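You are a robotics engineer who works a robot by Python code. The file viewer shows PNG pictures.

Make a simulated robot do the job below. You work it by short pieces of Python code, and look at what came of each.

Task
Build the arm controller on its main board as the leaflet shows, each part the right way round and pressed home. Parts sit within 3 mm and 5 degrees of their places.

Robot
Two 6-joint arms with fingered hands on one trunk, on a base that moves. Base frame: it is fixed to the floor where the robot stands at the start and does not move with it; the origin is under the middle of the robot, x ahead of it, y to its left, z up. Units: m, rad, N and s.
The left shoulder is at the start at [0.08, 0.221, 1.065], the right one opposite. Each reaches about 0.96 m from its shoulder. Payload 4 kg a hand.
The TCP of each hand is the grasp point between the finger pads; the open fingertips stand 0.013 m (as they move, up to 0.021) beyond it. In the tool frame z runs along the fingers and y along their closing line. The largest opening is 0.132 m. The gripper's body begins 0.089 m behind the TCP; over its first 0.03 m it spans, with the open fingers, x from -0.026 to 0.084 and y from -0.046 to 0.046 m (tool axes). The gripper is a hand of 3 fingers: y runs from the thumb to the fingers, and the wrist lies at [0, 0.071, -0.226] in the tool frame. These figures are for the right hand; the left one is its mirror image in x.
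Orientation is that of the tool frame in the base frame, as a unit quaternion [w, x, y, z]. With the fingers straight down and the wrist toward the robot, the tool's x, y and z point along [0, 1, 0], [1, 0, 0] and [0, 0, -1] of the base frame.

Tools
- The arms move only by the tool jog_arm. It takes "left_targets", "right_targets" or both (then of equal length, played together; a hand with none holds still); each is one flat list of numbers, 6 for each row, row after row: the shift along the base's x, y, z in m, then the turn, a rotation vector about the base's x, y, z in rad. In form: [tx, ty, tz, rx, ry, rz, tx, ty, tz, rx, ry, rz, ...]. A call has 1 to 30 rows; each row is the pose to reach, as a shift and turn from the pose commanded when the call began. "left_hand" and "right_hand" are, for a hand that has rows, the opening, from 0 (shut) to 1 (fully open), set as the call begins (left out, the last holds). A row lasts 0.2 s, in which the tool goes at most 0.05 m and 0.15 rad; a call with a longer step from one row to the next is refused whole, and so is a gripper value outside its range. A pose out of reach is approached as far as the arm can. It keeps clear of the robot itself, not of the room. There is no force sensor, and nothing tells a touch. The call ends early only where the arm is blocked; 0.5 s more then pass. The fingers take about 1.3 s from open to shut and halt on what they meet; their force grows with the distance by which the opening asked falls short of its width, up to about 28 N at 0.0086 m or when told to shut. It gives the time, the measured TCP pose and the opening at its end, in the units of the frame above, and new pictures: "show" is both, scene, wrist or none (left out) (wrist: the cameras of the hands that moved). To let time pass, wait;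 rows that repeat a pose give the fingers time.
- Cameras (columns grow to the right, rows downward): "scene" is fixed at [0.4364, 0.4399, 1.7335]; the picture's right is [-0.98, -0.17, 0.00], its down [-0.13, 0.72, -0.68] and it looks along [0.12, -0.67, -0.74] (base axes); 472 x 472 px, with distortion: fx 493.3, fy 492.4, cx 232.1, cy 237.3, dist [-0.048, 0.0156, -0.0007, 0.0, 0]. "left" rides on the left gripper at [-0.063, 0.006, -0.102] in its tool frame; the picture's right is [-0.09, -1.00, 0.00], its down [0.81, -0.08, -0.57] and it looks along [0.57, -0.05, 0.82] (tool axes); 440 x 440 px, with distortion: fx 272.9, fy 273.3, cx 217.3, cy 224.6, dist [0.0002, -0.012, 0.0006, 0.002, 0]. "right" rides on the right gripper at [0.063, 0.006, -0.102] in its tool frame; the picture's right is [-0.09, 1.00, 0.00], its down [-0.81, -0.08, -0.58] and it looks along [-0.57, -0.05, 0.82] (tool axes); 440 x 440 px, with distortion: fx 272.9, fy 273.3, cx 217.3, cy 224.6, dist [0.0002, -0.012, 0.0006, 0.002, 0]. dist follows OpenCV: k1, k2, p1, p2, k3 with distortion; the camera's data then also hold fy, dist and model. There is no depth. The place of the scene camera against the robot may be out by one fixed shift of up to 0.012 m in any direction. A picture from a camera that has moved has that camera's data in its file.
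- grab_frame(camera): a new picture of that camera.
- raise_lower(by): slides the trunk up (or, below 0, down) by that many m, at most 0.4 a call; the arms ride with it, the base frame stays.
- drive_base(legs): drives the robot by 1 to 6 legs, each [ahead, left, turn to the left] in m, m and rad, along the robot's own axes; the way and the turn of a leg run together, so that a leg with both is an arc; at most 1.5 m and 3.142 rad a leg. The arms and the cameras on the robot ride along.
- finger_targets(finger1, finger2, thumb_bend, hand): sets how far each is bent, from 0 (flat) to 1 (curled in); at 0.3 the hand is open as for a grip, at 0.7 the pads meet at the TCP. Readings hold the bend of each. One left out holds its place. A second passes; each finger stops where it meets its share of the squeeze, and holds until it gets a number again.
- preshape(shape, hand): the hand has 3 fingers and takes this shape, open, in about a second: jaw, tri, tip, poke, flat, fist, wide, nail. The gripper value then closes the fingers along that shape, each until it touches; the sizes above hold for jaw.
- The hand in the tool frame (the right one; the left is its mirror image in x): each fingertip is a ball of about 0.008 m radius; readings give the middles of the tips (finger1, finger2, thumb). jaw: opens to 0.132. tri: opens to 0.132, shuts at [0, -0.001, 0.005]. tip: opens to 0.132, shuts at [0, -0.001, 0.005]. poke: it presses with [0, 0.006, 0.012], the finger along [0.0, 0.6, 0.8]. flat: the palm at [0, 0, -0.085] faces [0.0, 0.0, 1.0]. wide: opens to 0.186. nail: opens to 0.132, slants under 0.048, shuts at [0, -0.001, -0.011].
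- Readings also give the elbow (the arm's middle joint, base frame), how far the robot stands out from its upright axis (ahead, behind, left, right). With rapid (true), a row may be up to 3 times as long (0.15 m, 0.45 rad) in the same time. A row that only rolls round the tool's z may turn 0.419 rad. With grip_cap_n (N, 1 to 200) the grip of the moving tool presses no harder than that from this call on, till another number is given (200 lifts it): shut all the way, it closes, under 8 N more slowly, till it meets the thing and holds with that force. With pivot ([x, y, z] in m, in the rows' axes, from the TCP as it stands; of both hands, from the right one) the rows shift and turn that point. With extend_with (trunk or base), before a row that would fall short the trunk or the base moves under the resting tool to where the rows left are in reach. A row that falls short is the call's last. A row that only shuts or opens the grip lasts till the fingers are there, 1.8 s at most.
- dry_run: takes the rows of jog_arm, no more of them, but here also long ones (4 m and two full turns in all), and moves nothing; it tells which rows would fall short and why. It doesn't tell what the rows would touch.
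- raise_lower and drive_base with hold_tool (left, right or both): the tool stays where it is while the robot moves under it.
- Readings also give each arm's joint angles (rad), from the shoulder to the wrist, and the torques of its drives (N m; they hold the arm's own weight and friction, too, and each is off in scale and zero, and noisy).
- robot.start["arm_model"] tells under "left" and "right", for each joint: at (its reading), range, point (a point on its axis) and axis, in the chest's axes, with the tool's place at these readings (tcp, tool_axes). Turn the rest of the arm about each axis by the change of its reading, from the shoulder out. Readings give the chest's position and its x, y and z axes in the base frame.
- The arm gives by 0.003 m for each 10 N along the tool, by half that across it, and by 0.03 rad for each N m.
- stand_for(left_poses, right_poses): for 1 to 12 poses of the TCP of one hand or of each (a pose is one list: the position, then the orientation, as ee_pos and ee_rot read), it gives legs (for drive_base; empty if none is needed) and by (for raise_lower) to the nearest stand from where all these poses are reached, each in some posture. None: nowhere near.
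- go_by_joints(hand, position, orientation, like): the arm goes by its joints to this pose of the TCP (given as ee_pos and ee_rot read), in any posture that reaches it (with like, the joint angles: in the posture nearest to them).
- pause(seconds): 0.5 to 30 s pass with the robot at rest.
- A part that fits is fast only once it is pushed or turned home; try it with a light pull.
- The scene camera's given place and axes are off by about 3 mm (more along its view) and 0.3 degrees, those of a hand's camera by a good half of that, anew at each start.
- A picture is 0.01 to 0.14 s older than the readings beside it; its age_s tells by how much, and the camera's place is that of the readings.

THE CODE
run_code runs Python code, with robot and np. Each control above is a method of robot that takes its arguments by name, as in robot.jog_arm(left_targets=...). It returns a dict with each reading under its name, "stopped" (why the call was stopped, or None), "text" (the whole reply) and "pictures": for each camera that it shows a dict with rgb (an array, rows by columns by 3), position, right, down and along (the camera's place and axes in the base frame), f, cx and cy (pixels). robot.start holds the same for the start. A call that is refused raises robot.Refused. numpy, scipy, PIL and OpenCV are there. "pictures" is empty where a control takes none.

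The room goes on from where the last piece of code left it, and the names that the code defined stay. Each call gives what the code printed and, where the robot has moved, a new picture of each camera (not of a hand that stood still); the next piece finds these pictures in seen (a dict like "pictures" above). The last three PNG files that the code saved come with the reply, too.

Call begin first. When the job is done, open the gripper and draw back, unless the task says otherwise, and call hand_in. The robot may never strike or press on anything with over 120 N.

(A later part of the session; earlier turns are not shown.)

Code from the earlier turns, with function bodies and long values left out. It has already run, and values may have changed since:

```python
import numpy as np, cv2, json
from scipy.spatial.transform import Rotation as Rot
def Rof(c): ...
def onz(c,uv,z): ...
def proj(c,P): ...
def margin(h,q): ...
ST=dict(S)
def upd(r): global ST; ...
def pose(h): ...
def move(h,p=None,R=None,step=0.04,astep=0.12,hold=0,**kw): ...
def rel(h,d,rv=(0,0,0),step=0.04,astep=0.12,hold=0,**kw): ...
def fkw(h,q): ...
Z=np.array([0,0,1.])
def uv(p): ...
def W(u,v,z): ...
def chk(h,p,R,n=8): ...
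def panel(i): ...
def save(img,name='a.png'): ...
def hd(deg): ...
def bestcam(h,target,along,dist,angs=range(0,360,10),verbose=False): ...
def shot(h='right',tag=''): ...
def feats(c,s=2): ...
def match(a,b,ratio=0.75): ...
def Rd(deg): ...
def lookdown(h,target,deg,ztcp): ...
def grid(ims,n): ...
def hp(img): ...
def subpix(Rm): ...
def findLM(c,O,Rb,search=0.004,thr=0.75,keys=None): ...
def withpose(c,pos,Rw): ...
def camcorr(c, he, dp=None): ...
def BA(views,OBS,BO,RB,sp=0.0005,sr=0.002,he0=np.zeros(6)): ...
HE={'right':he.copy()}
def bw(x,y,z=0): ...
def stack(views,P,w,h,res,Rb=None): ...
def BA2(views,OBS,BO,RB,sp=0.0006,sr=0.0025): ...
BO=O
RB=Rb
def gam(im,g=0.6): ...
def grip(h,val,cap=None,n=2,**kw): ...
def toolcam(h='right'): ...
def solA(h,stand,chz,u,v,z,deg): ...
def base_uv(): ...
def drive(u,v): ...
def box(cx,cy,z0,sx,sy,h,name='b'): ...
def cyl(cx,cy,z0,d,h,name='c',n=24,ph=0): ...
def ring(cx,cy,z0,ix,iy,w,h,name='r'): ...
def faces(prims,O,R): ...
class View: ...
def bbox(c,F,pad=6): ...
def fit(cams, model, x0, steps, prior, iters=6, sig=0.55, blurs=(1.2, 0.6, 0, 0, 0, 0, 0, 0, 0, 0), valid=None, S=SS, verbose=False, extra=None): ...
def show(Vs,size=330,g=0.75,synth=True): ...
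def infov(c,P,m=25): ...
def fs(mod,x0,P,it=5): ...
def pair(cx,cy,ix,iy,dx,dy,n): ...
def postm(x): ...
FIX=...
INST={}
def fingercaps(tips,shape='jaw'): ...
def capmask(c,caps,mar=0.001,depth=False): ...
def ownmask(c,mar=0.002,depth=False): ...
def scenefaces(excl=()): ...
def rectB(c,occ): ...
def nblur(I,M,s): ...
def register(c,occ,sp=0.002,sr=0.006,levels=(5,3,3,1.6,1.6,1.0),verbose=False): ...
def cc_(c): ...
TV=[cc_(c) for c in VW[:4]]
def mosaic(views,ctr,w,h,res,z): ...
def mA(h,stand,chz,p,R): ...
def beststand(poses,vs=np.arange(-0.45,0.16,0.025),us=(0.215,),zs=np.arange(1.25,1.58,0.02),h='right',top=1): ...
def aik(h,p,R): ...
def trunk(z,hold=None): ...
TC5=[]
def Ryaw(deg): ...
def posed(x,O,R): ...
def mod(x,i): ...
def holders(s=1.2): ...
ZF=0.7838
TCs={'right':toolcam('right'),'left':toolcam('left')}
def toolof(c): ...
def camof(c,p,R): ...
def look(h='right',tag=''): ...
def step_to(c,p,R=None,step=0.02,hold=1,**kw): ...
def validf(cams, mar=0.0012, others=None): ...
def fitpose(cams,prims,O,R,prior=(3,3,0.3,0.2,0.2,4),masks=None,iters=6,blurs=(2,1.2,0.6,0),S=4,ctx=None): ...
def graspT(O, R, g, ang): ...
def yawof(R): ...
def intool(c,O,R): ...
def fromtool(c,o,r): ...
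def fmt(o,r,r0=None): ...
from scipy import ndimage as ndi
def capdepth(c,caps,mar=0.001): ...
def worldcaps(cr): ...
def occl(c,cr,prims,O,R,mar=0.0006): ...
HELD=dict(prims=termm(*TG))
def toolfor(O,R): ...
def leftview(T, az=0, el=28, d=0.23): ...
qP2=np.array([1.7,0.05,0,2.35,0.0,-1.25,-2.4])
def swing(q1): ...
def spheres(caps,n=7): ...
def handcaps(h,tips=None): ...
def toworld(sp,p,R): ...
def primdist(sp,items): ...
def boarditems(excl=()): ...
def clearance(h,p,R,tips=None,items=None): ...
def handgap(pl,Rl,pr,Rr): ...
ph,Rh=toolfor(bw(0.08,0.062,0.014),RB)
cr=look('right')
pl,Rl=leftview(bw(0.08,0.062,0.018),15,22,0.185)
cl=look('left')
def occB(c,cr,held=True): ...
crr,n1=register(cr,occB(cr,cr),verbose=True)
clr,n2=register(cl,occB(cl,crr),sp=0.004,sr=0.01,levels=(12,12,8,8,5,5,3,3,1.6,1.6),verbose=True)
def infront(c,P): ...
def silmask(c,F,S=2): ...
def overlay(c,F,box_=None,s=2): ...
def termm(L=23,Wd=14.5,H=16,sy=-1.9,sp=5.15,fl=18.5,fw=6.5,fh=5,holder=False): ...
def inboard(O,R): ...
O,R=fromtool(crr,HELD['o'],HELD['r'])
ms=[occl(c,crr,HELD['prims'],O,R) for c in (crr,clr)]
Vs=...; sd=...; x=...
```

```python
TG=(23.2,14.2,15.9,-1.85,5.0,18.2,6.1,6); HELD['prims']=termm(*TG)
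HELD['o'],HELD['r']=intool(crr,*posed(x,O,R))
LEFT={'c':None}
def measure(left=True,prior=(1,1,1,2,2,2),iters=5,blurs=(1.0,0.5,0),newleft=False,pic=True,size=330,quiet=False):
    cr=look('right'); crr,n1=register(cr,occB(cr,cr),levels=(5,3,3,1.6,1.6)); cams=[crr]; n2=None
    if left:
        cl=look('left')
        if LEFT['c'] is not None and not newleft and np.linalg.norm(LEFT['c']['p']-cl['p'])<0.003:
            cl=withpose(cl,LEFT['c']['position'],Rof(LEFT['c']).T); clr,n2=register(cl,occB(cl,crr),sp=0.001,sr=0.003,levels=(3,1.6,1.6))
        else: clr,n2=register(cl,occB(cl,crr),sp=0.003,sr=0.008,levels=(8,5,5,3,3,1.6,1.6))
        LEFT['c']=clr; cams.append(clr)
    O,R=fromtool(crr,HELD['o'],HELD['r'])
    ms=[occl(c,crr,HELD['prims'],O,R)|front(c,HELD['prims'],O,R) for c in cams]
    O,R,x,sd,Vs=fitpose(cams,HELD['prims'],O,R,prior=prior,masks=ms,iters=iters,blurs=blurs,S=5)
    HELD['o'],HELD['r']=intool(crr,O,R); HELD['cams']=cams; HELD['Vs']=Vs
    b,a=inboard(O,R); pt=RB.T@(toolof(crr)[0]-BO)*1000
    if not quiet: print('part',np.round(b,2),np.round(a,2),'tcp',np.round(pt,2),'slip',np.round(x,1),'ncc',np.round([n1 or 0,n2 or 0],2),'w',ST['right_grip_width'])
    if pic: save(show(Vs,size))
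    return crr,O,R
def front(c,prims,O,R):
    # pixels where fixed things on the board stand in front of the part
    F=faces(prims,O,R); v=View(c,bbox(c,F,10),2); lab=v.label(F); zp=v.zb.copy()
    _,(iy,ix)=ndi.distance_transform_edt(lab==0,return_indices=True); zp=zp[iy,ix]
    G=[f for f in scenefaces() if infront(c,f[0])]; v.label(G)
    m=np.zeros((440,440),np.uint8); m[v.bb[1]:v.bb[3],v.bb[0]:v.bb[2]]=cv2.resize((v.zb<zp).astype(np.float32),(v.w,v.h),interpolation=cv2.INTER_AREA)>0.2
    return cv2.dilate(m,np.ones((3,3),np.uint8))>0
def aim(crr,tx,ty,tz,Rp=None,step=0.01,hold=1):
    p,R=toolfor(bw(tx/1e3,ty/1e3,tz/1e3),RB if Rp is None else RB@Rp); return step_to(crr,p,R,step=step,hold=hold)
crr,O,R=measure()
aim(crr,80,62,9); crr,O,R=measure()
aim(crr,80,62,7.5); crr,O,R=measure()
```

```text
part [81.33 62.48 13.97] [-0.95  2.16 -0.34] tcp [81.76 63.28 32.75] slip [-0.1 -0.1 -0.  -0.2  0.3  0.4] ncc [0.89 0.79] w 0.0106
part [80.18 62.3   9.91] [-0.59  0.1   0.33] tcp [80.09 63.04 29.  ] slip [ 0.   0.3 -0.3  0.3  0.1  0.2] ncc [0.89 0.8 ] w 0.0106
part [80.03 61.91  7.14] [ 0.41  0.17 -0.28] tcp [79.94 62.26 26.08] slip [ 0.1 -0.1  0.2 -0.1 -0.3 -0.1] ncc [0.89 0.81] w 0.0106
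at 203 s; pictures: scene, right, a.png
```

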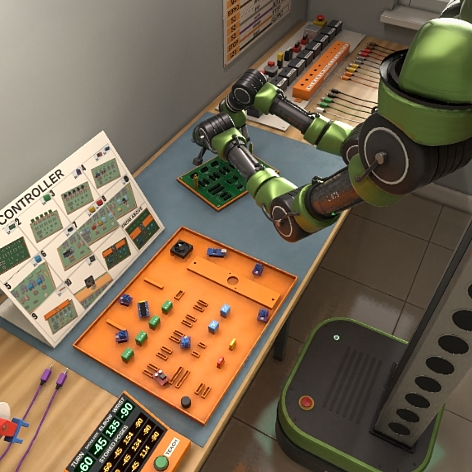

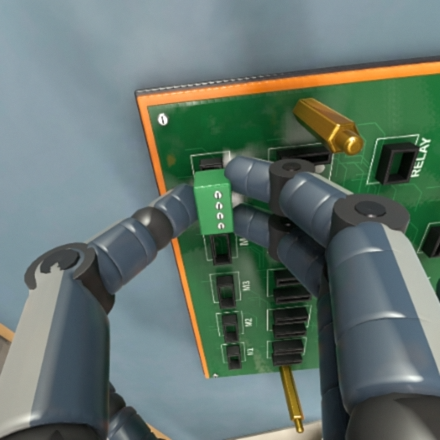

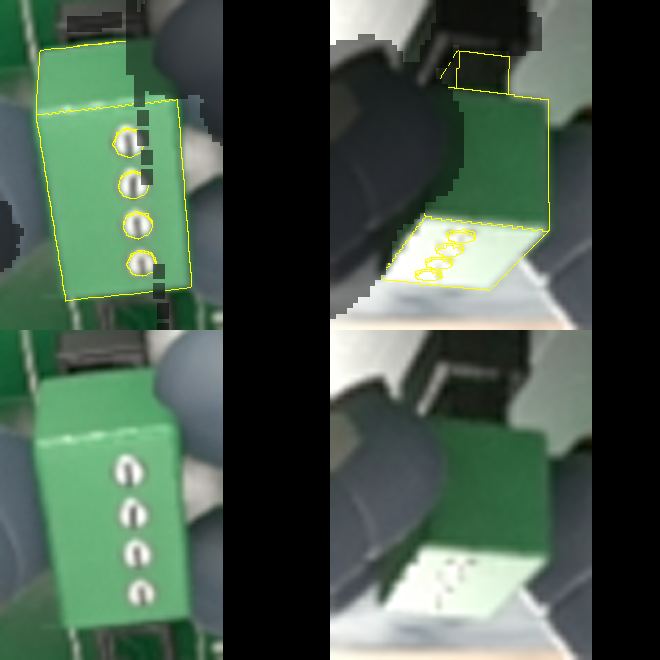

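```python
def _label(s,F):
    S=s.S; C=np.array(s.c['position']); lab=np.zeros((s.h*S,s.w*S),np.int16); zb=np.full(lab.shape,9,np.float32)
    F=[f for f in F if (C-f[0][0])@f[1]>1e-6]
    if F:
      AP=np.vstack([f[0] for f in F]); PX=(proj(s.c,AP)-s.bb[:2]+.5)*S-.5; DD=np.linalg.norm(AP-C,axis=1); k=0
      for P,n,key in F:
        px=PX[k:k+len(P)]; dd=DD[k:k+len(P)]; k+=len(P)
        a=np.maximum(np.floor(px.min(0)).astype(int),0); b=np.minimum(np.ceil(px.max(0)).astype(int)+1,[s.w*S,s.h*S])
        if (b<=a).any(): continue
        m=np.zeros((b[1]-a[1],b[0]-a[0]),np.uint8); cv2.fillConvexPoly(m,np.round((px-a)*16).astype(np.int32),1,8,4)
        sl=(slice(a[1],b[1]),slice(a[0],b[0]))
        t=np.float32((P[0]-C)@n)/np.minimum(s.d[sl]@n.astype(np.float32),-1e-6); t=np.clip(t,dd.min()-0.002-0.1*np.ptp(P,axis=0).max(),dd.max())
        u=(m>0)&(t<zb[sl]); zb[sl][u]=t[u]; lab[sl][u]=s.ids.setdefault(key,len(s.ids)+1)
    s.zb=zb
    return lab
View.label=_label
for d in (0.004,0.002,0.002):
    r=rel('right',[0,0,-d],step=0.002,hold=1); print(r['right_joint torques']); crr,O,R=measure()
```

```text
[-0.69, 9.55, -0.22, 4.54, 0.18, 0.21, 0.13]
part [79.46 62.01  5.66] [ 0.86  0.23 -0.26] tcp [79.26 62.17 24.15] slip [ 0.  -0.2  0.4 -0.2 -0.3  0. ] ncc [0.88 0.83] w 0.0106
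[-2.05, 8.55, -0.47, 3.53, 0.35, 0.16, 0.09]
part [79.46 62.07  5.21] [ 0.78 -0.58  0.05] tcp [79.06 62.29 23.67] slip [-0.2 -0.1  0.  -0.5  0.6  0.3] ncc [0.89 0.83] w 0.0106
[-1.66, 7.75, -0.15, 2.83, 0.44, 0.21, 0.2]
part [79.35 62.1   4.81] [0.56 0.54 0.11] tcp [79.27 62.47 23.02] slip [ 0.1  0.3  0.3  1.  -0.5  0.1] ncc [0.89 0.84] w 0.0106
at 205 s; pictures: scene, right, a.png
```

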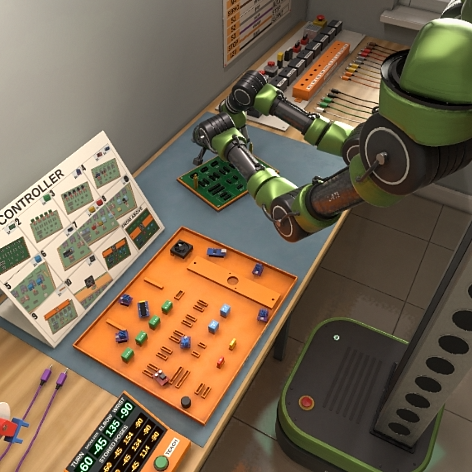

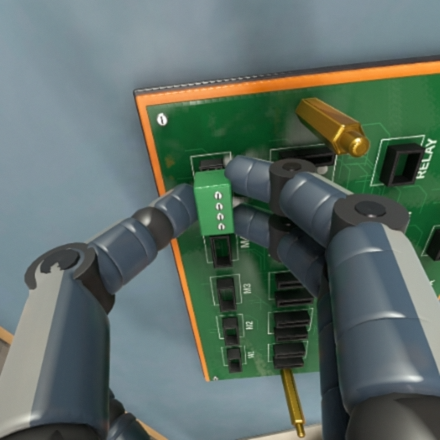

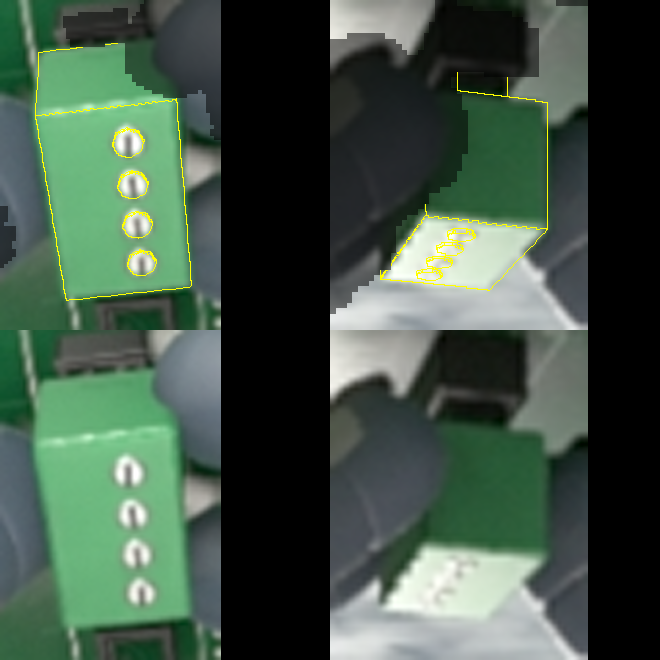

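```python
r=rel('right',[0,0,0.007],step=0.004,hold=1); print(r['right_joint torques']); crr,O,R=measure()
aim(crr,80.2,62,6.8); crr,O,R=measure()
for d in (0.0015,0.0015):
    b,a=inboard(O,R); dxy=np.clip([80.1-b[0],62-b[1]],-0.6,0.6)*1e-3
    r=rel('right',RB@np.r_[dxy,-d],step=0.002,hold=1); print(r['right_joint torques']); crr,O,R=measure()
```

```text
[-1.57, 11.2, -0.17, 5.71, 0.02, 0.18, 0.11]
part [79.41 62.04  4.75] [0.58 0.38 0.26] tcp [79.4  62.35 23.8 ] slip [ 0.2 -0.  -0.8 -0.3 -0.1  0.2] ncc [0.89 0.81] w 0.0105
code42:47: RuntimeWarning: overflow encountered in cast
  P=BO+GP@RB.T; m=proj(c,P).astype(np.float32).reshape(GX.shape+(2,))
part [79.8  61.05  7.87] [-0.54 -0.52 -0.13] tcp [79.43 61.74 26.78] slip [-0.3 -0.1  0.1 -0.   0.8 -0.4] ncc [0.9  0.81] w 0.0102
[-0.99, 11.58, -0.23, 5.62, -0.26, 0.9, 0.09]
part [80.23 61.72  7.63] [-0.34 -0.63 -0.  ] tcp [79.83 61.8  26.46] slip [ 0.6 -0.4  0.1 -0.2 -0.4  0.1] ncc [0.89 0.81] w 0.0095
[0.59, 11.95, -0.24, 5.48, -0.2, 1.17, 0.01]
part [80.1  62.15  6.59] [-0.25 -0.38 -0.03] tcp [79.76 62.23 25.23] slip [ 0.   0.   0.2  0.1 -0.3  0. ] ncc [0.89 0.82] w 0.0094
at 207 s; pictures: scene, a.png
```

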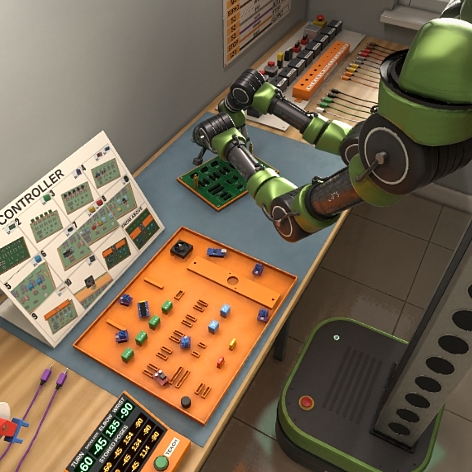

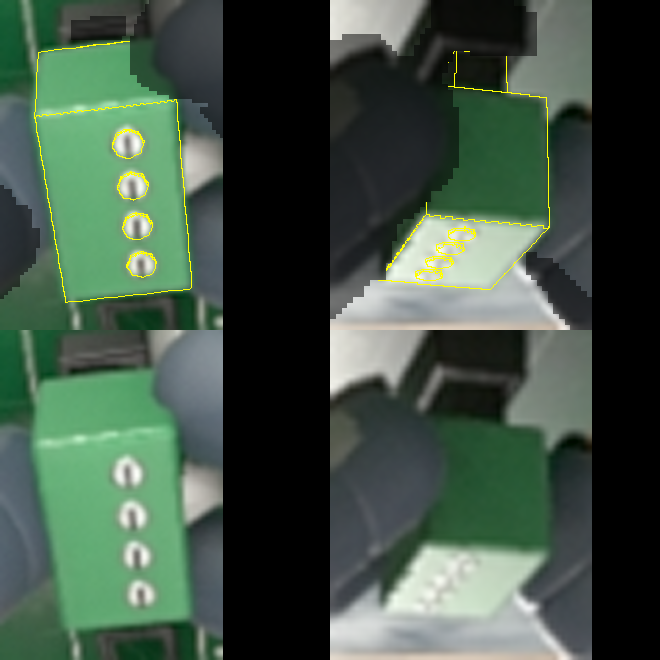

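```python
import warnings; warnings.filterwarnings('ignore')
for d in (0.002,0.003,0.003,0.003):
    b,a=inboard(O,R); dxy=np.clip([80.0-b[0],62-b[1]],-0.3,0.3)*1e-3
    r=rel('right',RB@np.r_[dxy,-d],step=0.002,hold=1); print(r['right_joint torques']); crr,O,R=measure()
```

```text
[0.71, 10.57, -0.09, 4.71, -0.11, 0.77, 0.01]
part [80.03 62.04  5.72] [ 0.06 -0.42 -0.25] tcp [79.53 62.02 23.92] slip [-0.  -0.2  0.4 -0.2 -0.2 -0.2] ncc [0.87 0.84] w 0.0094
[-1.35, 9.57, -0.15, 4.13, -0.11, 1.05, 0.07]
part [80.01 62.2   4.84] [-0.24 -0.61  0.04] tcp [79.65 62.41 23.04] slip [-0.1  0.3  0.   0.1  0.4  0.3] ncc [0.9  0.84] w 0.0094
[-0.05, 8.7, -0.35, 3.16, -0.04, 0.82, 0.14]
part [79.7  61.82  3.38] [-0.73 -0.42  0.07] tcp [79.48 62.29 21.42] slip [-0.1  0.3  0.2  0.5  0.4  0. ] ncc [0.89 0.84] w 0.0095
[-0.33, 8.68, -0.54, 3.34, -0.26, 1.15, 0.08]
part [79.63 61.69  0.47] [-0.67  0.4  -0.13] tcp [79.6  62.42 18.31] slip [-0.1  0.3  0.2  0.6 -0.5 -0.2] ncc [0.88 0.84] w 0.01
at 210 s; pictures: scene, right, a.png
```

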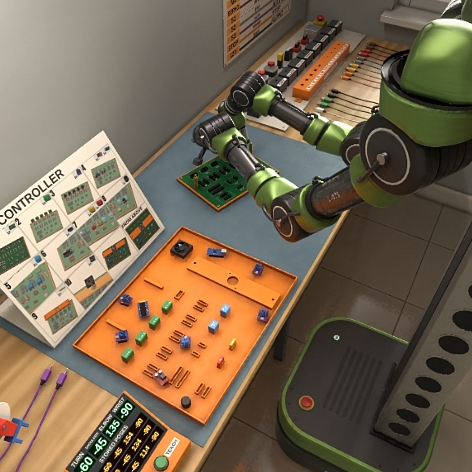

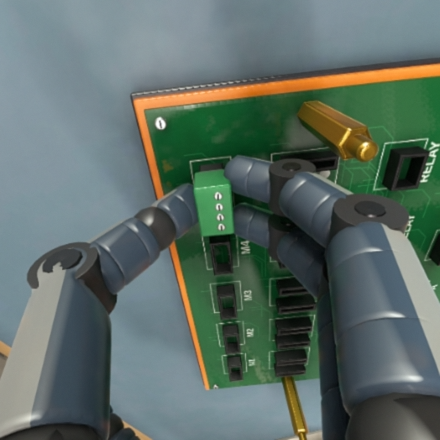

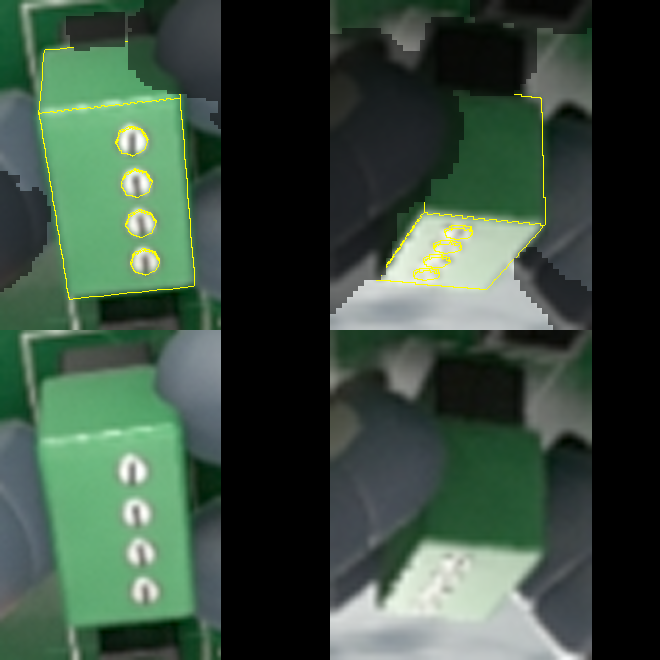

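```python
for d in (0.003,0.003):
    r=rel('right',RB@np.r_[0,0,-d],step=0.002,hold=1); print(r['right_joint torques']); crr,O,R=measure()
```

```text
[-0.7, 7.68, -0.83, 1.83, 0.28, 0.79, 0.16]
part [79.43 61.74  0.13] [-0.19  1.39 -0.01] tcp [79.63 62.52 17.51] slip [ 0.1  0.2  0.5  0.5 -0.8  0.1] ncc [0.88 0.85] w 0.0102
[-0.65, 6.1, -0.53, 1.35, 0.46, 0.55, 0.16]
part [78.81 61.93 -0.22] [0.64 2.86 0.11] tcp [79.6  63.02 16.17] slip [ 0.1  0.7  1.   0.7 -1.5  0.1] ncc [0.88 0.85] w 0.013
at 212 s; pictures: scene, right, a.png
```

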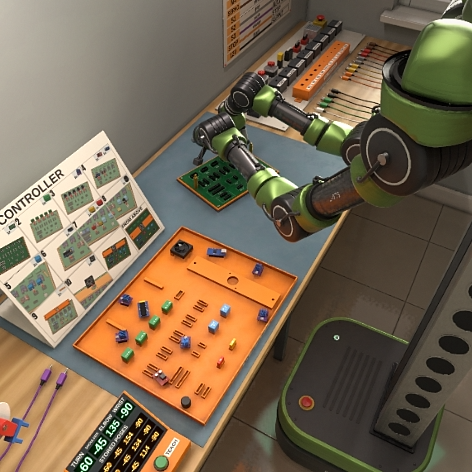

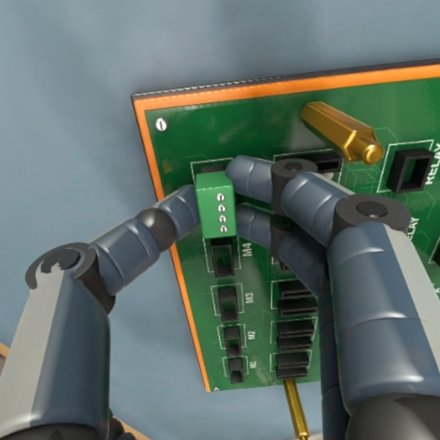

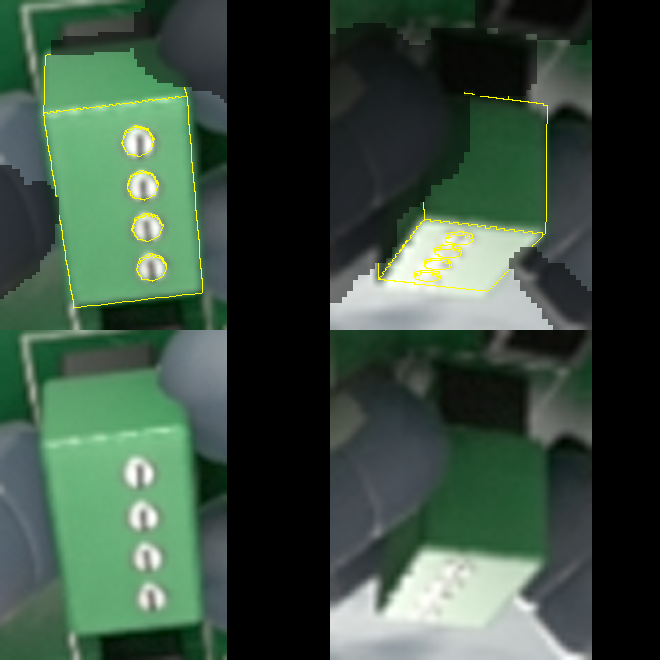

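```python
r=rel('right',[0,0,0.008],step=0.003,hold=1); print(r['right_joint torques']); crr,O,R=measure(pic=False)
grip('right',0.19,n=3); print(ST['right_grip_width'])
rel('right',[0,0,0.03],step=0.008,hold=1)
def verify(name,prims,tx,ty,left=True,tz=0,Rp=None,size=330,store=True):
    global HELD
    HELD={}; O0=np.array([tx,ty,tz])*1e-3; Rp=np.eye(3) if Rp is None else Rp; INST[name]=(prims,O0,Rp)
    cr=look('right'); crr,n1=register(cr,occB(cr,cr),levels=(5,3,3,1.6,1.6)); cams=[crr]; n2=0
    if left:
        cl=look('left'); clr,n2=register(cl,occB(cl,crr),sp=0.003,sr=0.008,levels=(8,5,5,3,3,1.6,1.6)); cams.append(clr)
    del INST[name]; O,R=BO+RB@O0,RB@Rp
    ms=[occl(c,crr,prims,O,R)|front(c,prims,O,R) for c in cams]
    O,R,x,sd,Vs=fitpose(cams,prims,O,R,prior=(1,1,1.5,2,2,2),masks=ms,iters=6,blurs=(1.2,0.8,0.5,0),S=5)
    INST[name]=(prims,O0,Rp); b,a=inboard(O,R@Rp.T); print(name,'seat',np.round(b,2),np.round(a,2),'ncc',np.round([n1 or 0,n2 or 0],2)); save(show(Vs,size)); return b,a
verify('T5',termm(*TG),80,62)
```

```text
[-1.37, 9.67, -0.34, 4.92, 0.21, 0.54, 0.16]
part [79.58 61.62  0.14] [ 0.06  1.14 -0.07] tcp [79.59 63.03 16.62] slip [-0.7 -0.5 -0.1 -1.2  1.3 -0.2] ncc [0.89 0.83] w 0.0129
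0.0252
T5 seat [80.01 61.81  0.34] [ 0.52  0.33 -0.33] ncc [0.86 0.78]
at 216 s; pictures: scene, right, a.png
```

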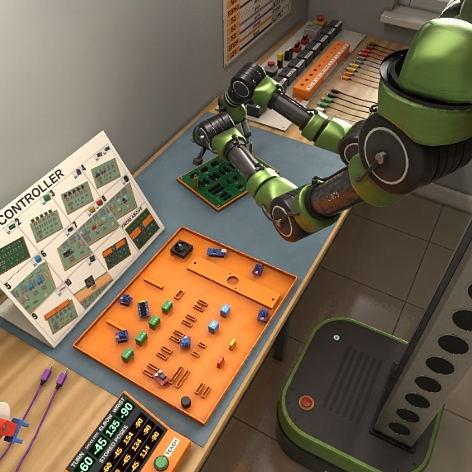

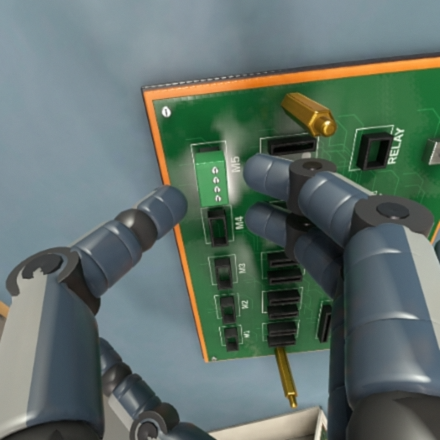

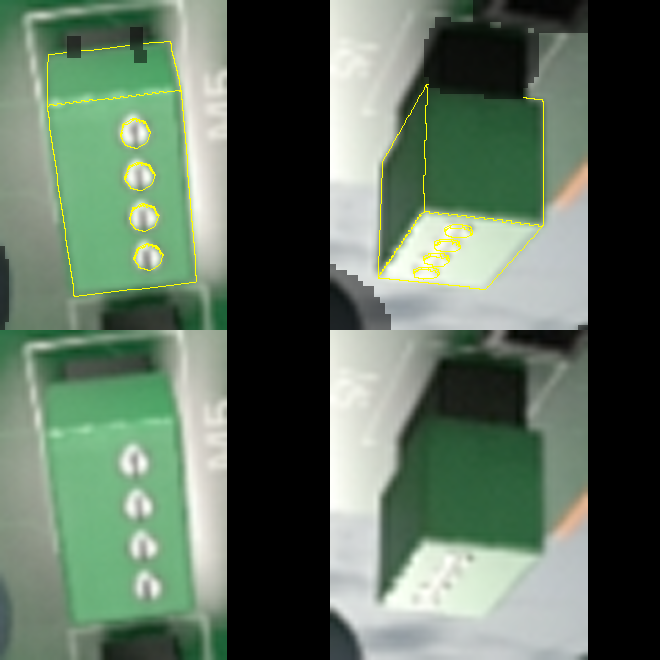

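```python
def safe_move(h,p,R,**kw):
    m,q=chk(h,np.array(p),R)
    if m<0.0 and not(q is not None and margin(h,q)>0.02 and m>-0.01): raise RuntimeError('unreachable %s %s %s'%(h,m,q))
    r=move(h,p,R,**kw)
    if r['stopped'] or np.linalg.norm(pose(h)[0]-p)>0.006: raise RuntimeError('fell short '+str(r['stopped'])+str(pose(h)[0]-p))
    return r
def left_out(q1=1.7):
    if ST['left_joint angles'][0]<0.2:
        p,R=pose('left')
        if p[2]<0.93: safe_move('left',p+Z*0.08,R)
        q=qP2.copy(); q[0]=0.0; safe_move('left',*fkw('left',q))
    assert base_uv()[0][1]<-0.24 or ST['left_joint angles'][0]>1.6
    swing(q1); LEFT['c']=None
def left_in(T,az=15,el=22,d=0.185,rightposes=()):
    pl,Rl=leftview(T,az,el,d); cl=clearance('left',pl,Rl); gaps=[handgap(pl,Rl,*x) for x in list(rightposes)+[pose('right')]]
    print('left clr',cl,gaps); assert cl[0]>9 and min(gaps)>20
    if ST['left_joint angles'][0]>0.2:
        assert base_uv()[0][1]<-0.24
        swing(0.0)
    p,R=pose('left')
    if p[2]>pl[2]+0.05: safe_move('left',pl+Z*0.08,Rl)
    safe_move('left',pl,Rl,step=0.02,hold=1); LEFT['c']=None
TRAY={}  # name -> (prims,O,R) world
def trayitems(excl=()): return [(k,)+v for k,v in TRAY.items() if k not in excl]
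def tipsfor(w):
    return np.array([[0.012,w/2+0.0078,0.005],[-0.012,w/2+0.0078,0.005],[0,-w/2-0.0092,0.004]])
def approach(name,prims,O,R,g,ang,w,zprior=0.4,tilt=0.2,hov=0.028,size=300):
    pg,Rg=graspT(O,R,g,ang)
    safe_move('right',np.r_[pg[:2],max(pg[2]+0.06,pose('right')[0][2])],Rg)
    if ST['right_shape']!='jaw': upd(robot.preshape(shape='jaw',hand='right'))
    grip('right',w/0.132,n=2); safe_move('right',pg+Z*hov,Rg,hold=1)
    c=look(); O,R,x,sd,Vs=fitpose([c],prims,O,R,prior=(3,3,zprior,tilt,tilt,5),masks=[occl(c,c,prims,O,R)],iters=8,blurs=(2.5,2,1.2,0.6,0)); print('hover',np.round(x,1))
    pg,Rg=graspT(O,R,g,ang); cl=clearance('right',pg,Rg,items=trayitems([name])) if trayitems([name]) else (99,); print('clr',cl)
    save(show(Vs,size)); assert cl[0]>0
    step_to(c,pg+Z*0.010,Rg); c=look()
    O,R,x,sd,Vs1=fitpose([c],prims,O,R,prior=(2,2,zprior,tilt,tilt,3),masks=[occl(c,c,prims,O,R)],iters=4,blurs=(1,0.5,0)); pg,Rg=graspT(O,R,g,ang)
    step_to(c,pg,Rg,step=0.005)
    c=look(); O,R,x,sd,Vs2=fitpose([c],prims,O,R,prior=(2,2,0.7,tilt,tilt,3),masks=[occl(c,c,prims,O,R)],iters=4,blurs=(1,0.5,0))
    pg,Rg=graspT(O,R,g,ang); pt,Rt=toolof(c); e=Rt.T@(pg-pt)*1000; print('grasp err (tool)',np.round(e,2),'at',uv(O),round(yawof(R),1),'w',ST['right_grip_width'])
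    if np.abs(e).max()>0.7:
        step_to(c,pg,Rg,step=0.005); c=look(); O,R,x,sd,Vs2=fitpose([c],prims,O,R,prior=(2,2,0.7,tilt,tilt,3),masks=[occl(c,c,prims,O,R)],iters=4,blurs=(1,0.5,0))
        pg,Rg=graspT(O,R,g,ang); pt,Rt=toolof(c); e=Rt.T@(pg-pt)*1000; print('grasp err (tool)',np.round(e,2))
    TRAY[name]=(prims,O,R); PRE.update(name=name,c=c,Vs=Vs+Vs2); PRE['o'],PRE['r']=intool(c,O,R); save(show(Vs+Vs2,size)); return e
PRE={}
def take(prims,cap=14,lift=0.025,size=300):
    global HELD
    r=grip('right',0.0,cap=cap,n=1); w0=r['right_grip_width']
    r=rel('right',[0,0,lift],step=0.005,hold=1); c=look(); O,R=fromtool(c,PRE['o'],PRE['r'])
    for k in range(2):
        O,R,x,sd,Vs=fitpose([c],prims,O,R,prior=(1.5,1.5,0.7,4,4,4),masks=[occl(c,c,prims,O,R)],iters=5,blurs=(1.5,1,0.5,0) if k==0 else (0.5,0))
    HELD=dict(prims=prims,name=PRE['name']); HELD['o'],HELD['r']=intool(c,O,R); TRAY.pop(PRE['name'],None)
    print('w',w0,r['right_grip_width'],'tips',r['right_fingertips'],'before',fmt(PRE['o'],PRE['r']),'after',fmt(HELD['o'],HELD['r'],PRE['r'])); save(show(PRE['Vs']+Vs,size))
ZT=0.7847
rel('right',[0,0,0.05]); left_out()
e=approach('T4',termm(*TG,holder=True),W(0.6987,0.054,ZT),Ryaw(-2),(0,0,16.5),-90,0.024)
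if np.abs(e).max()<1: take(termm(*TG))
```

```text
hover [-0.3 -0.9 -1.   0.   0.   0.1]
clr (99,)
grasp err (tool) [-0.83  0.03  0.14] at [0.6985 0.0543 0.7835] -1.8 w 0.0241
grasp err (tool) [-0.82 -0.04  0.26]
w 0.0117 0.0117 tips [[0.0119, 0.0144, 0.0054], [-0.0123, 0.0146, 0.0045], [0.0004, -0.0136, 0.0026]] before o [-0.73 -0.16 21.26] after o [ 0.1   0.7  20.61] rot [ 3.77  1.5  -0.29]
at 236 s; pictures: scene, right, left, a.png
```

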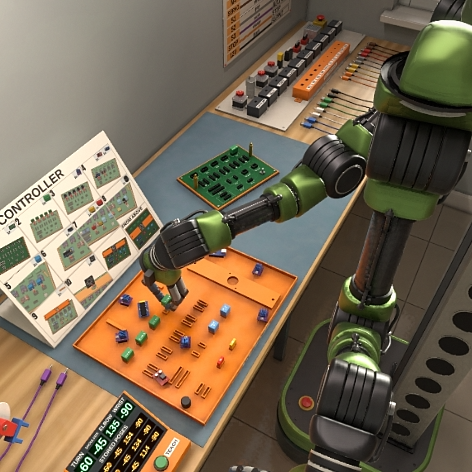

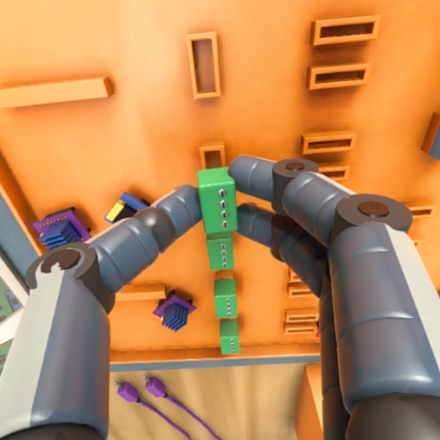

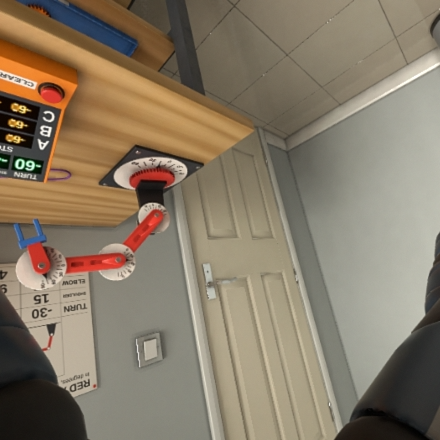

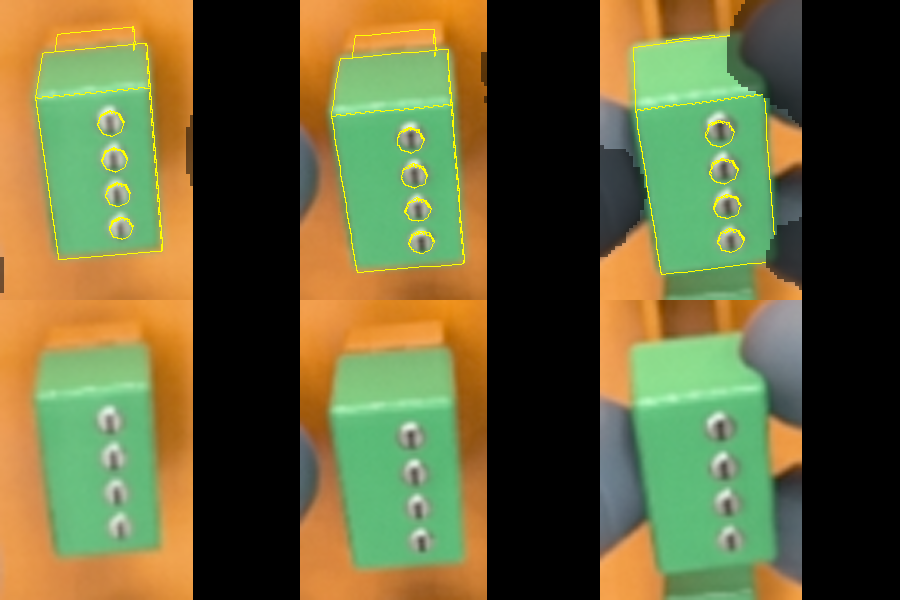

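```python
def carry(tx,ty,zh=14,Rp=None,zc=0.90):
    p,R=pose('right')
    if p[2]<zc-0.01: safe_move('right',np.r_[p[:2],zc],R)
    Rw=RB if Rp is None else RB@Rp
    ph,Rh=toolfor(bw(tx/1e3,ty/1e3,zh/1e3),Rw); pz,_=toolfor(bw(tx/1e3,ty/1e3,0),Rw)
    print('right clr at home',clearance('right',pz,Rh),'margin',chk('right',pz,Rh)[0])
    safe_move('right',np.r_[ph[:2],zc],Rh); safe_move('right',ph,Rh,step=0.02,hold=1)
def align(tx,ty,tz,Rp=None,tol=0.25,n=5,left=True,first=True):
    for k in range(n):
        crr,O,R=measure(left,prior=(1.5,1.5,1.5,3,3,3) if k==0 and first else (1,1,1,2,2,2),iters=7 if k==0 and first else 4,blurs=(1.5,1,0.5,0) if k==0 and first else (0.7,0))
        b,a=inboard(O,R if Rp is None else R@Rp.T)
        if np.abs(b[:2]-[tx,ty]).max()<tol and abs(b[2]-tz)<1.0 and np.abs(a).max()<0.8: return True
        if k==n-1: break
        if np.abs(a).max()<0.5 and k>0: rel('right',RB@(np.array([tx,ty,tz])-b)*1e-3,hold=1)
        else: aim(crr,tx,ty,tz,Rp)
    return np.abs(b[:2]-[tx,ty]).max()<tol*1.6 and np.abs(a).max()<1.2
PUSH={}
def push(tx,ty,steps=(1.5,2,3,3,3,3,3),zhome=0.0,maxlag=11.5,Rp=None,left=True,cont=False,maxtilt=4):
    crr=HELD['cams'][0]; b,a=inboard(*fromtool(crr,HELD['o'],HELD['r']))
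    if not cont: PUSH.update(cmd=(RB.T@(toolof(crr)[0]-BO))[2]*1000)
    for d in steps:
        zprev=b[2]; dxy=np.clip(np.array([tx,ty])-b[:2],-0.35,0.35)*(b[2]>zhome+1.5)
        r=rel('right',RB@np.r_[dxy,-d]*1e-3,step=0.002,hold=1); PUSH['cmd']-=d
        crr,O,R=measure(left,iters=4,blurs=(0.7,0),quiet=True); b,a=inboard(O,R if Rp is None else R@Rp.T)
        tz=(RB.T@(toolof(crr)[0]-BO))[2]*1000; PUSH['lag']=tz-PUSH['cmd']
        print('  push part',np.round(b,2),np.round(a,1),'tcp z %.1f lag %.1f'%(tz,PUSH['lag']),'w',ST['right_grip_width'],'tq',r['right_joint torques'][1],r['right_joint torques'][3])
        if b[2]<zhome+0.8 and zprev-b[2]<0.6 and PUSH['lag']>6.5: return True
        if PUSH['lag']>maxlag or np.abs(a).max()>maxtilt: return False
    return False
def release(w,lift=0.03):
    rel('right',[0,0,max(PUSH['lag']-1.5,0)*1e-3],step=0.003,hold=1)
    grip('right',w/0.132,n=3); rel('right',[0,0,lift],step=0.008,hold=1)
def seat(name,tx,ty,w,zal=7.3,**kw):
    prims=HELD['prims']
    if not align(tx,ty,zal): print('NOT ALIGNED'); return False
    if not push(tx,ty,**kw): print('NOT HOME'); return False
    release(w); verify(name,prims,tx,ty); return True
carry(40,62); left_in(bw(0.04,0.062,0.018))
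seat('T4',40,62,0.024)
```

```text
right clr at home (2.8, 'fix:sT3', 0) margin 0.24
left clr (17.4, 'fix:sF1', 3) [np.float64(48.2)]
part [38.66 63.43 15.19] [-1.22  3.   -0.44] tcp [39.18 64.86 34.81] slip [ 0.5 -0.5  0.9  3.1 -0.7 -0.2] ncc [0.88 0.74] w 0.0104
part [39.97 62.12  7.26] [0.03 0.26 0.17] tcp [39.52 63.14 26.88] slip [-0.1  0.   0.   0.1  0.2  0.2] ncc [0.89 0.76] w 0.0103
  push part [38.95 62.12  6.6 ] [-0.1 -0.2  0.3] tcp z 26.1 lag 0.8 w 0.0103 tq 11.4 5.95
  push part [38.89 62.03  5.7 ] [0.3 0.4 0.2] tcp z 25.1 lag 1.8 w 0.0103 tq 9.88 4.92
  push part [39.01 62.32  4.98] [1.  1.2 0.2] tcp z 23.7 lag 3.4 w 0.0106 tq 9.23 3.56
  push part [39.09 62.5   3.99] [0.7 0.5 0.3] tcp z 22.6 lag 5.2 w 0.0111 tq 8.77 2.52
  push part [39.21 62.01  1.29] [-0.3 -0.4  0.8] tcp z 19.8 lag 5.4 w 0.0112 tq 7.64 3.17
  push part [39.43 61.89  0.18] [-0.2  0.7  0.7] tcp z 18.1 lag 6.7 w 0.0113 tq 6.98 1.26
  push part [39.27 61.97  0.03] [0.3 1.2 0.8] tcp z 17.5 lag 9.1 w 0.0135 tq 4.56 0.2
T4 seat [40.17 61.77  0.32] [ 0.35 -0.23  0.23] ncc [0.87 0.73]
at 262 s; pictures: scene, right, left, a.png
```

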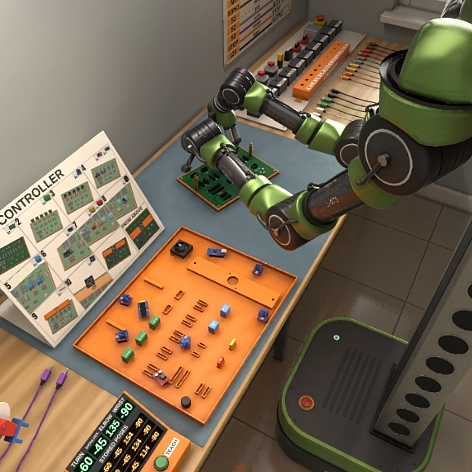

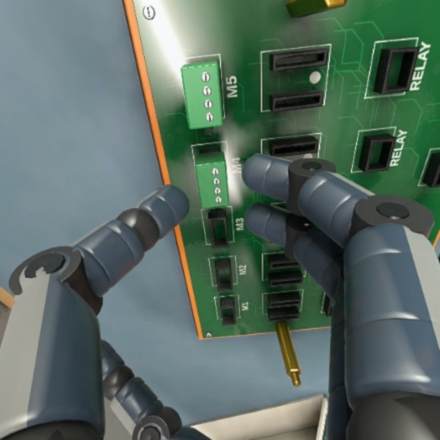

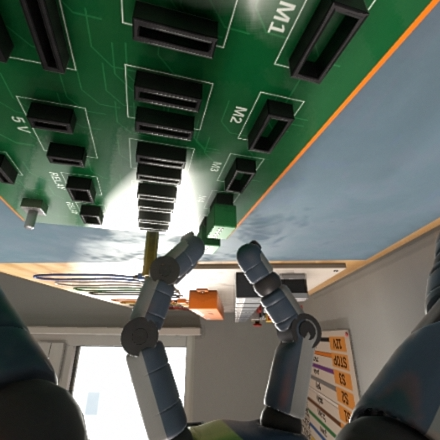

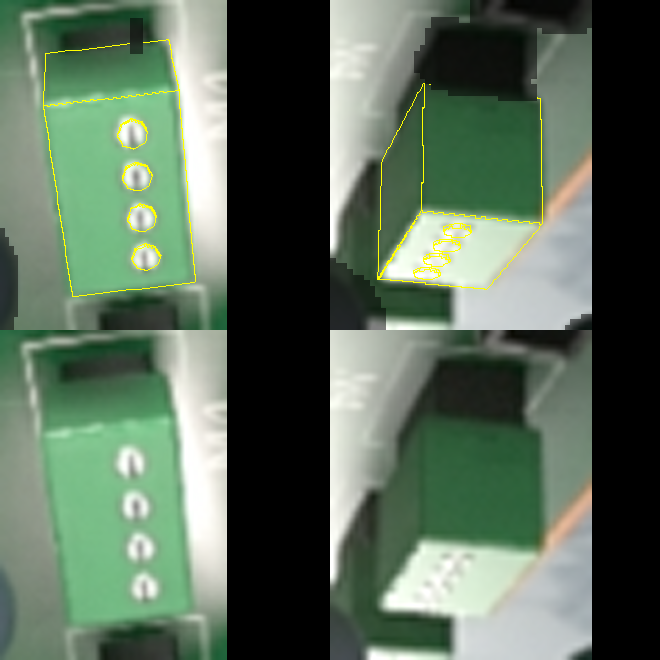

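```python
rel('right',[0,0,0.06]); left_out()
safe_move('right',W(0.70,-0.2,0.92),Rd(165))
drive(0.215,-0.12)
upd(robot.preshape(shape='wide',hand='right'))
SV={}
def survey(name,u,v,degs,z=0.845,zt=0.794):
    for deg in degs:
        p,R=lookdown('right',W(u,v,zt),deg,z); m,q=chk('right',p,R)
        if m>0.02: move('right',p,R,hold=1); SV.setdefault(name,[]).append(look(tag=name))
        else: print('skip',name,deg,m)
survey('oled',0.744,0.084,(190,150,110),z=0.85)
survey('buck',0.615,0.206,(215,180,150))
survey('knob',0.545,0.215,(215,170))
survey('dv3',0.613,0.111,(205,170,135))
def crop(c,P,s=40,k=4.5):
    x,y=np.round(proj(c,P)[0]).astype(int); im=np.pad(c['rgb'],((s,s),(s,s),(0,0)))[y:y+2*s,x:x+2*s]
    return gam(cv2.resize(im,None,fx=k,fy=k,interpolation=cv2.INTER_CUBIC).astype(np.float32),0.75)
LOC=dict(oled=(0.744,0.084),buck=(0.615,0.206),knob=(0.545,0.215),dv3=(0.613,0.111))
save(grid([crop(c,W(*LOC[n],0.794),44,4) for n in LOC for c in SV[n]],4))
```

```text
base (array([ 0.2127, -0.1206]), -0.322)
skip oled 110 -0.03
skip dv3 135 -0.01
at 294 s; pictures: scene, right, left, a.png
```

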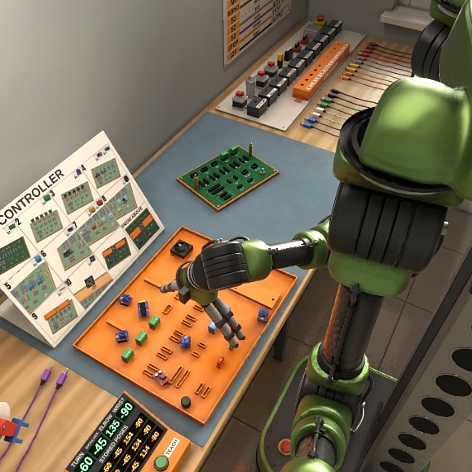

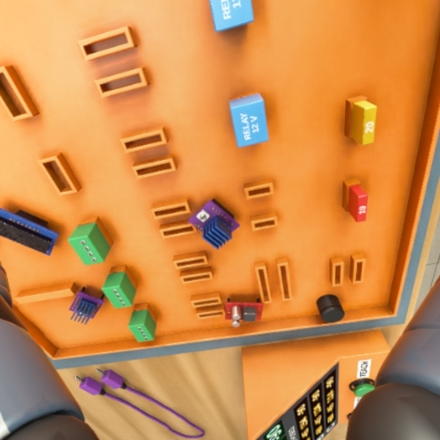

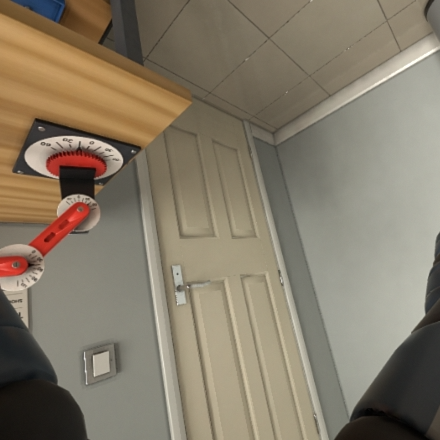

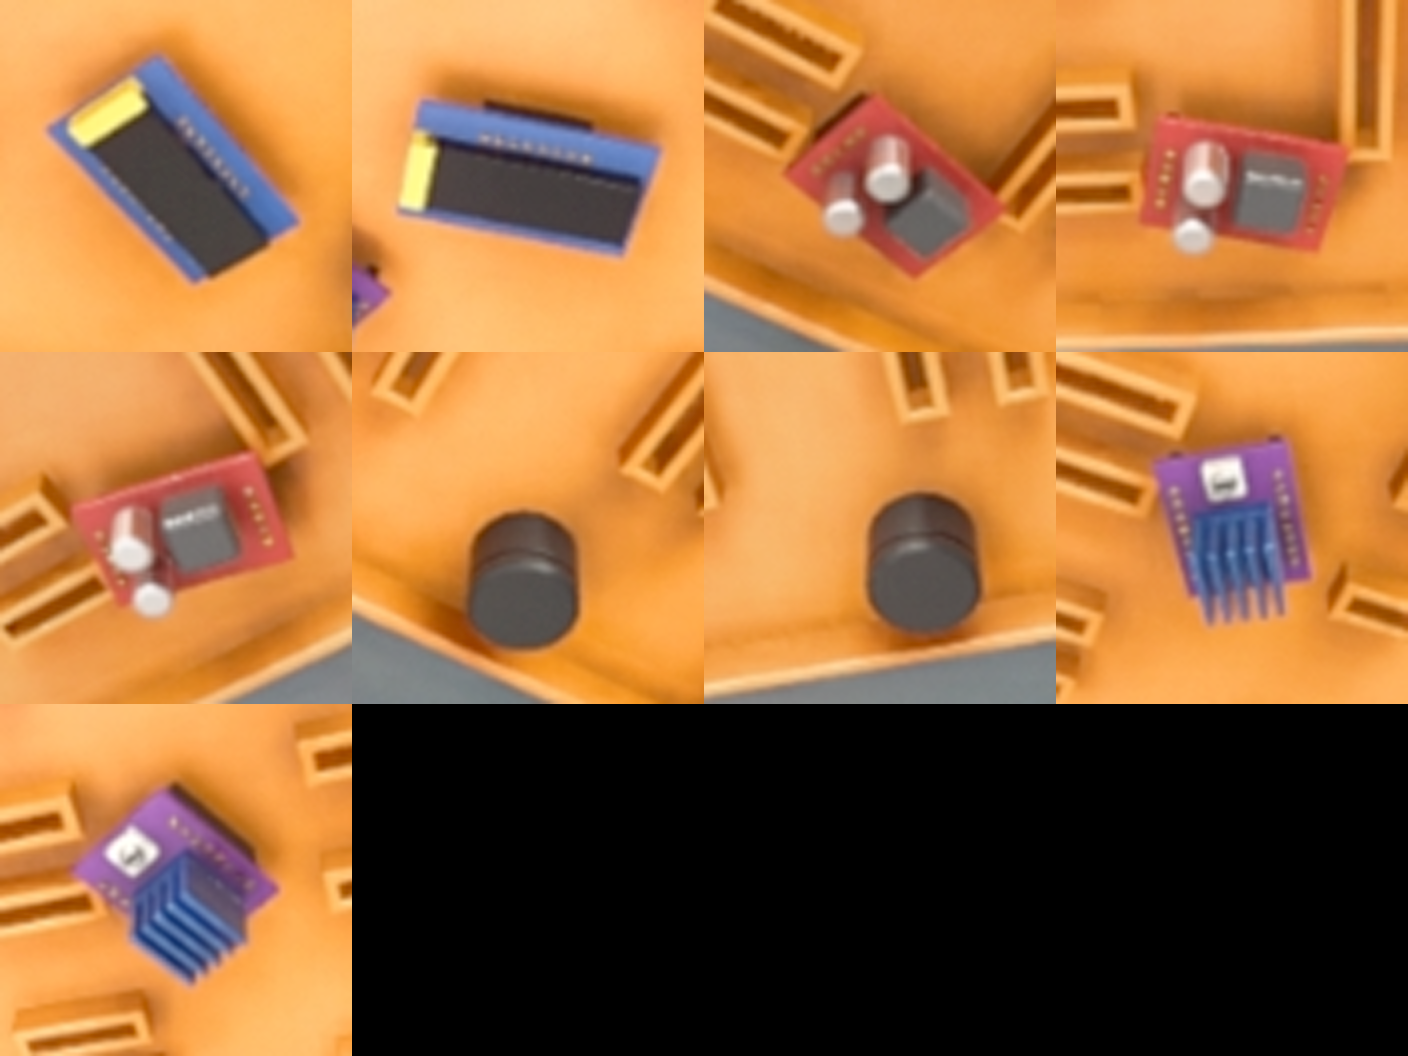

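```python
def oledm(L=41,Wd=23,t=1.6,dl=33,dw=13,dh=3,dx=-2.5,yl=4,fh=6):
    z=7.5+t
    return [box(0,0,7.5,L,Wd,t,'pcb'),box(dx,0,z,dl,dw,dh,'disp'),box(dx+dl/2+yl/2,0,z,yl,dw,dh,'yel'),box(0,8,7.5-fh,19.5,1.8,fh,'f1'),box(0,-8,7.5-fh,19.5,1.8,fh,'f2')]
def drvm(L=21,Wd=27,t=1.6,hx=13,hy=14,hh=12,hc=2.5,pw=6,ph=3,py=-9,fh=6,bh=2.5):
    z=7.5+t
    return [box(0,0,7.5,L,Wd,t,'pcb'),box(0,hc,z,hx,hy,bh,'hb'),box(0,py,z,pw,pw,ph,'pot'),box(8.6,0,7.5-fh,1.8,19.5,fh,'f1'),box(-8.6,0,7.5-fh,1.8,19.5,fh,'f2')]+[box((k-2)*(hx-1.1)/4,hc,z+bh,1.1,hy,hh-bh,'fin%d'%k) for k in range(5)]
def buckm(L=31,Wd=21,t=1.6,iw=11,ih=7,ix=-4,cd=6,ch=10,cx=7.5,cy=5,fh=6):
    z=7.5+t
    return [box(0,0,7.5,L,Wd,t,'pcb'),box(ix,0,z,iw,iw,ih,'ind'),cyl(cx,cy,z,cd,ch,'c1',16),cyl(cx,-cy,z,cd,ch,'c2',16),box(13,0,7.5-fh,1.8,11.5,fh,'f1'),box(-13,0,7.5-fh,1.8,11.5,fh,'f2')]
def knobm(d=20,h=18,h1=12): return [cyl(0,0,0,d,h1,'k1',32),cyl(0,0,h1,d,h-h1,'k2',32)]
def fitgeo(cams,mf,g0,gs,O0,R0,iters=8,blurs=(2.5,2,1.2,0.8,0.5,0),zp=1.0):
    n=len(g0); k=len(cams)
    def mod(x,i):
        O,R=posed(np.r_[x[:3],0,0,x[3]],O0,R0); return faces(mf(*x[4:4+n]),O+x[4+n+3*i:7+n+3*i]*1e-3,R)
    x0=np.r_[[0]*4,g0,[0]*3*k]; x=x0.copy(); pri=np.r_[4,4,zp,6,gs,[0.5]*3*k]
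    # per-view shifts are tied to the part's shift
    Vs=[View(c,bbox(c,mod(x,i),9),4) for i,c in enumerate(cams)]
    for it in range(iters):
        Hs=np.diag(1/pri**2); g=-(x-x0)/pri**2; bl=blurs[min(it,len(blurs)-1)]
        for i,v in enumerate(Vs):
            lab=v.label(mod(x,i)); v.colours(lab,0.55); m0=v.synth(lab,0.55); G=(lambda a:cv2.GaussianBlur(a,(0,0),bl)) if bl else (lambda a:a)
            r=G(v.img-m0)[v.use]; Jc=np.zeros((r.size,len(x)))
            for j in range(4+n if it>1 else 4):
                d=np.zeros(len(x)); d[j]=0.6 if j==3 else 0.2
                Jc[:,j]=(G(v.synth(v.label(mod(x+d,i)),.55)-v.synth(v.label(mod(x-d,i)),.55))[v.use]/(2*d[j])).ravel()
            Jc[:,4+n+3*i:7+n+3*i]=Jc[:,:3]
            w=np.repeat(1/(1+(r**2).mean(1)/(25 if bl else 14)**2),3)/(12**2*15); Hs=Hs+(Jc*w[:,None]).T@Jc; g=g+(Jc*w[:,None]).T@r.ravel()
        x=x+np.linalg.solve(Hs,g)*1.3
    for i,v in enumerate(Vs): v.lab=v.label(mod(x,i))
    O,R=posed(np.r_[x[:3],0,0,x[3]],O0,R0); print(uv(O),round(yawof(R),1),np.round(x[4:4+n],2),'shifts',np.round(np.abs(x[4+n:]).max(),1))
    return tuple(x[4:4+n]),O,R,Vs
def ctr(views,pix,z): return np.mean([onz(c,[p],z)[0] for c,p in zip(views,pix)],0)
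Z0=ZF-0.0015
gO,O,R,V1=fitgeo(SV['oled']+[TV[0],TC5[0]],oledm,(41,23,1.6,33,13,3,-2.5,4,6),(1,1,.3,2,2,1.5,1.5,1,.5),W(0.7442,0.0845,Z0),Ryaw(42)); TRAY['oled']=(oledm(*gO),O,R)
gD,O,R,V2=fitgeo(SV['dv3']+[TV[3],TV[0]],drvm,(21,27,1.6,13,14,12,2.5,6,3,-9,6,2.5),(1,1,.3,1.5,1.5,2,1.5,1,1,1,.5,1),W(0.6132,0.1112,Z0),Ryaw(123)); TRAY['dv3']=(drvm(*gD),O,R)
save(show(V1+V2,190,g=.7)[:190])
```

```text
[0.7447 0.0858 0.7823] 41.2 [38.79 23.88  1.76 32.26 13.83  2.67 -1.96  5.01  6.95] shifts 1.5
[0.6135 0.1108 0.7834] 120.1 [21.74 27.77  2.   13.28 13.9  11.55  2.83  6.22  2.68 -9.96  7.7   3.21] shifts 0.6
at 294 s; pictures: a.png
```

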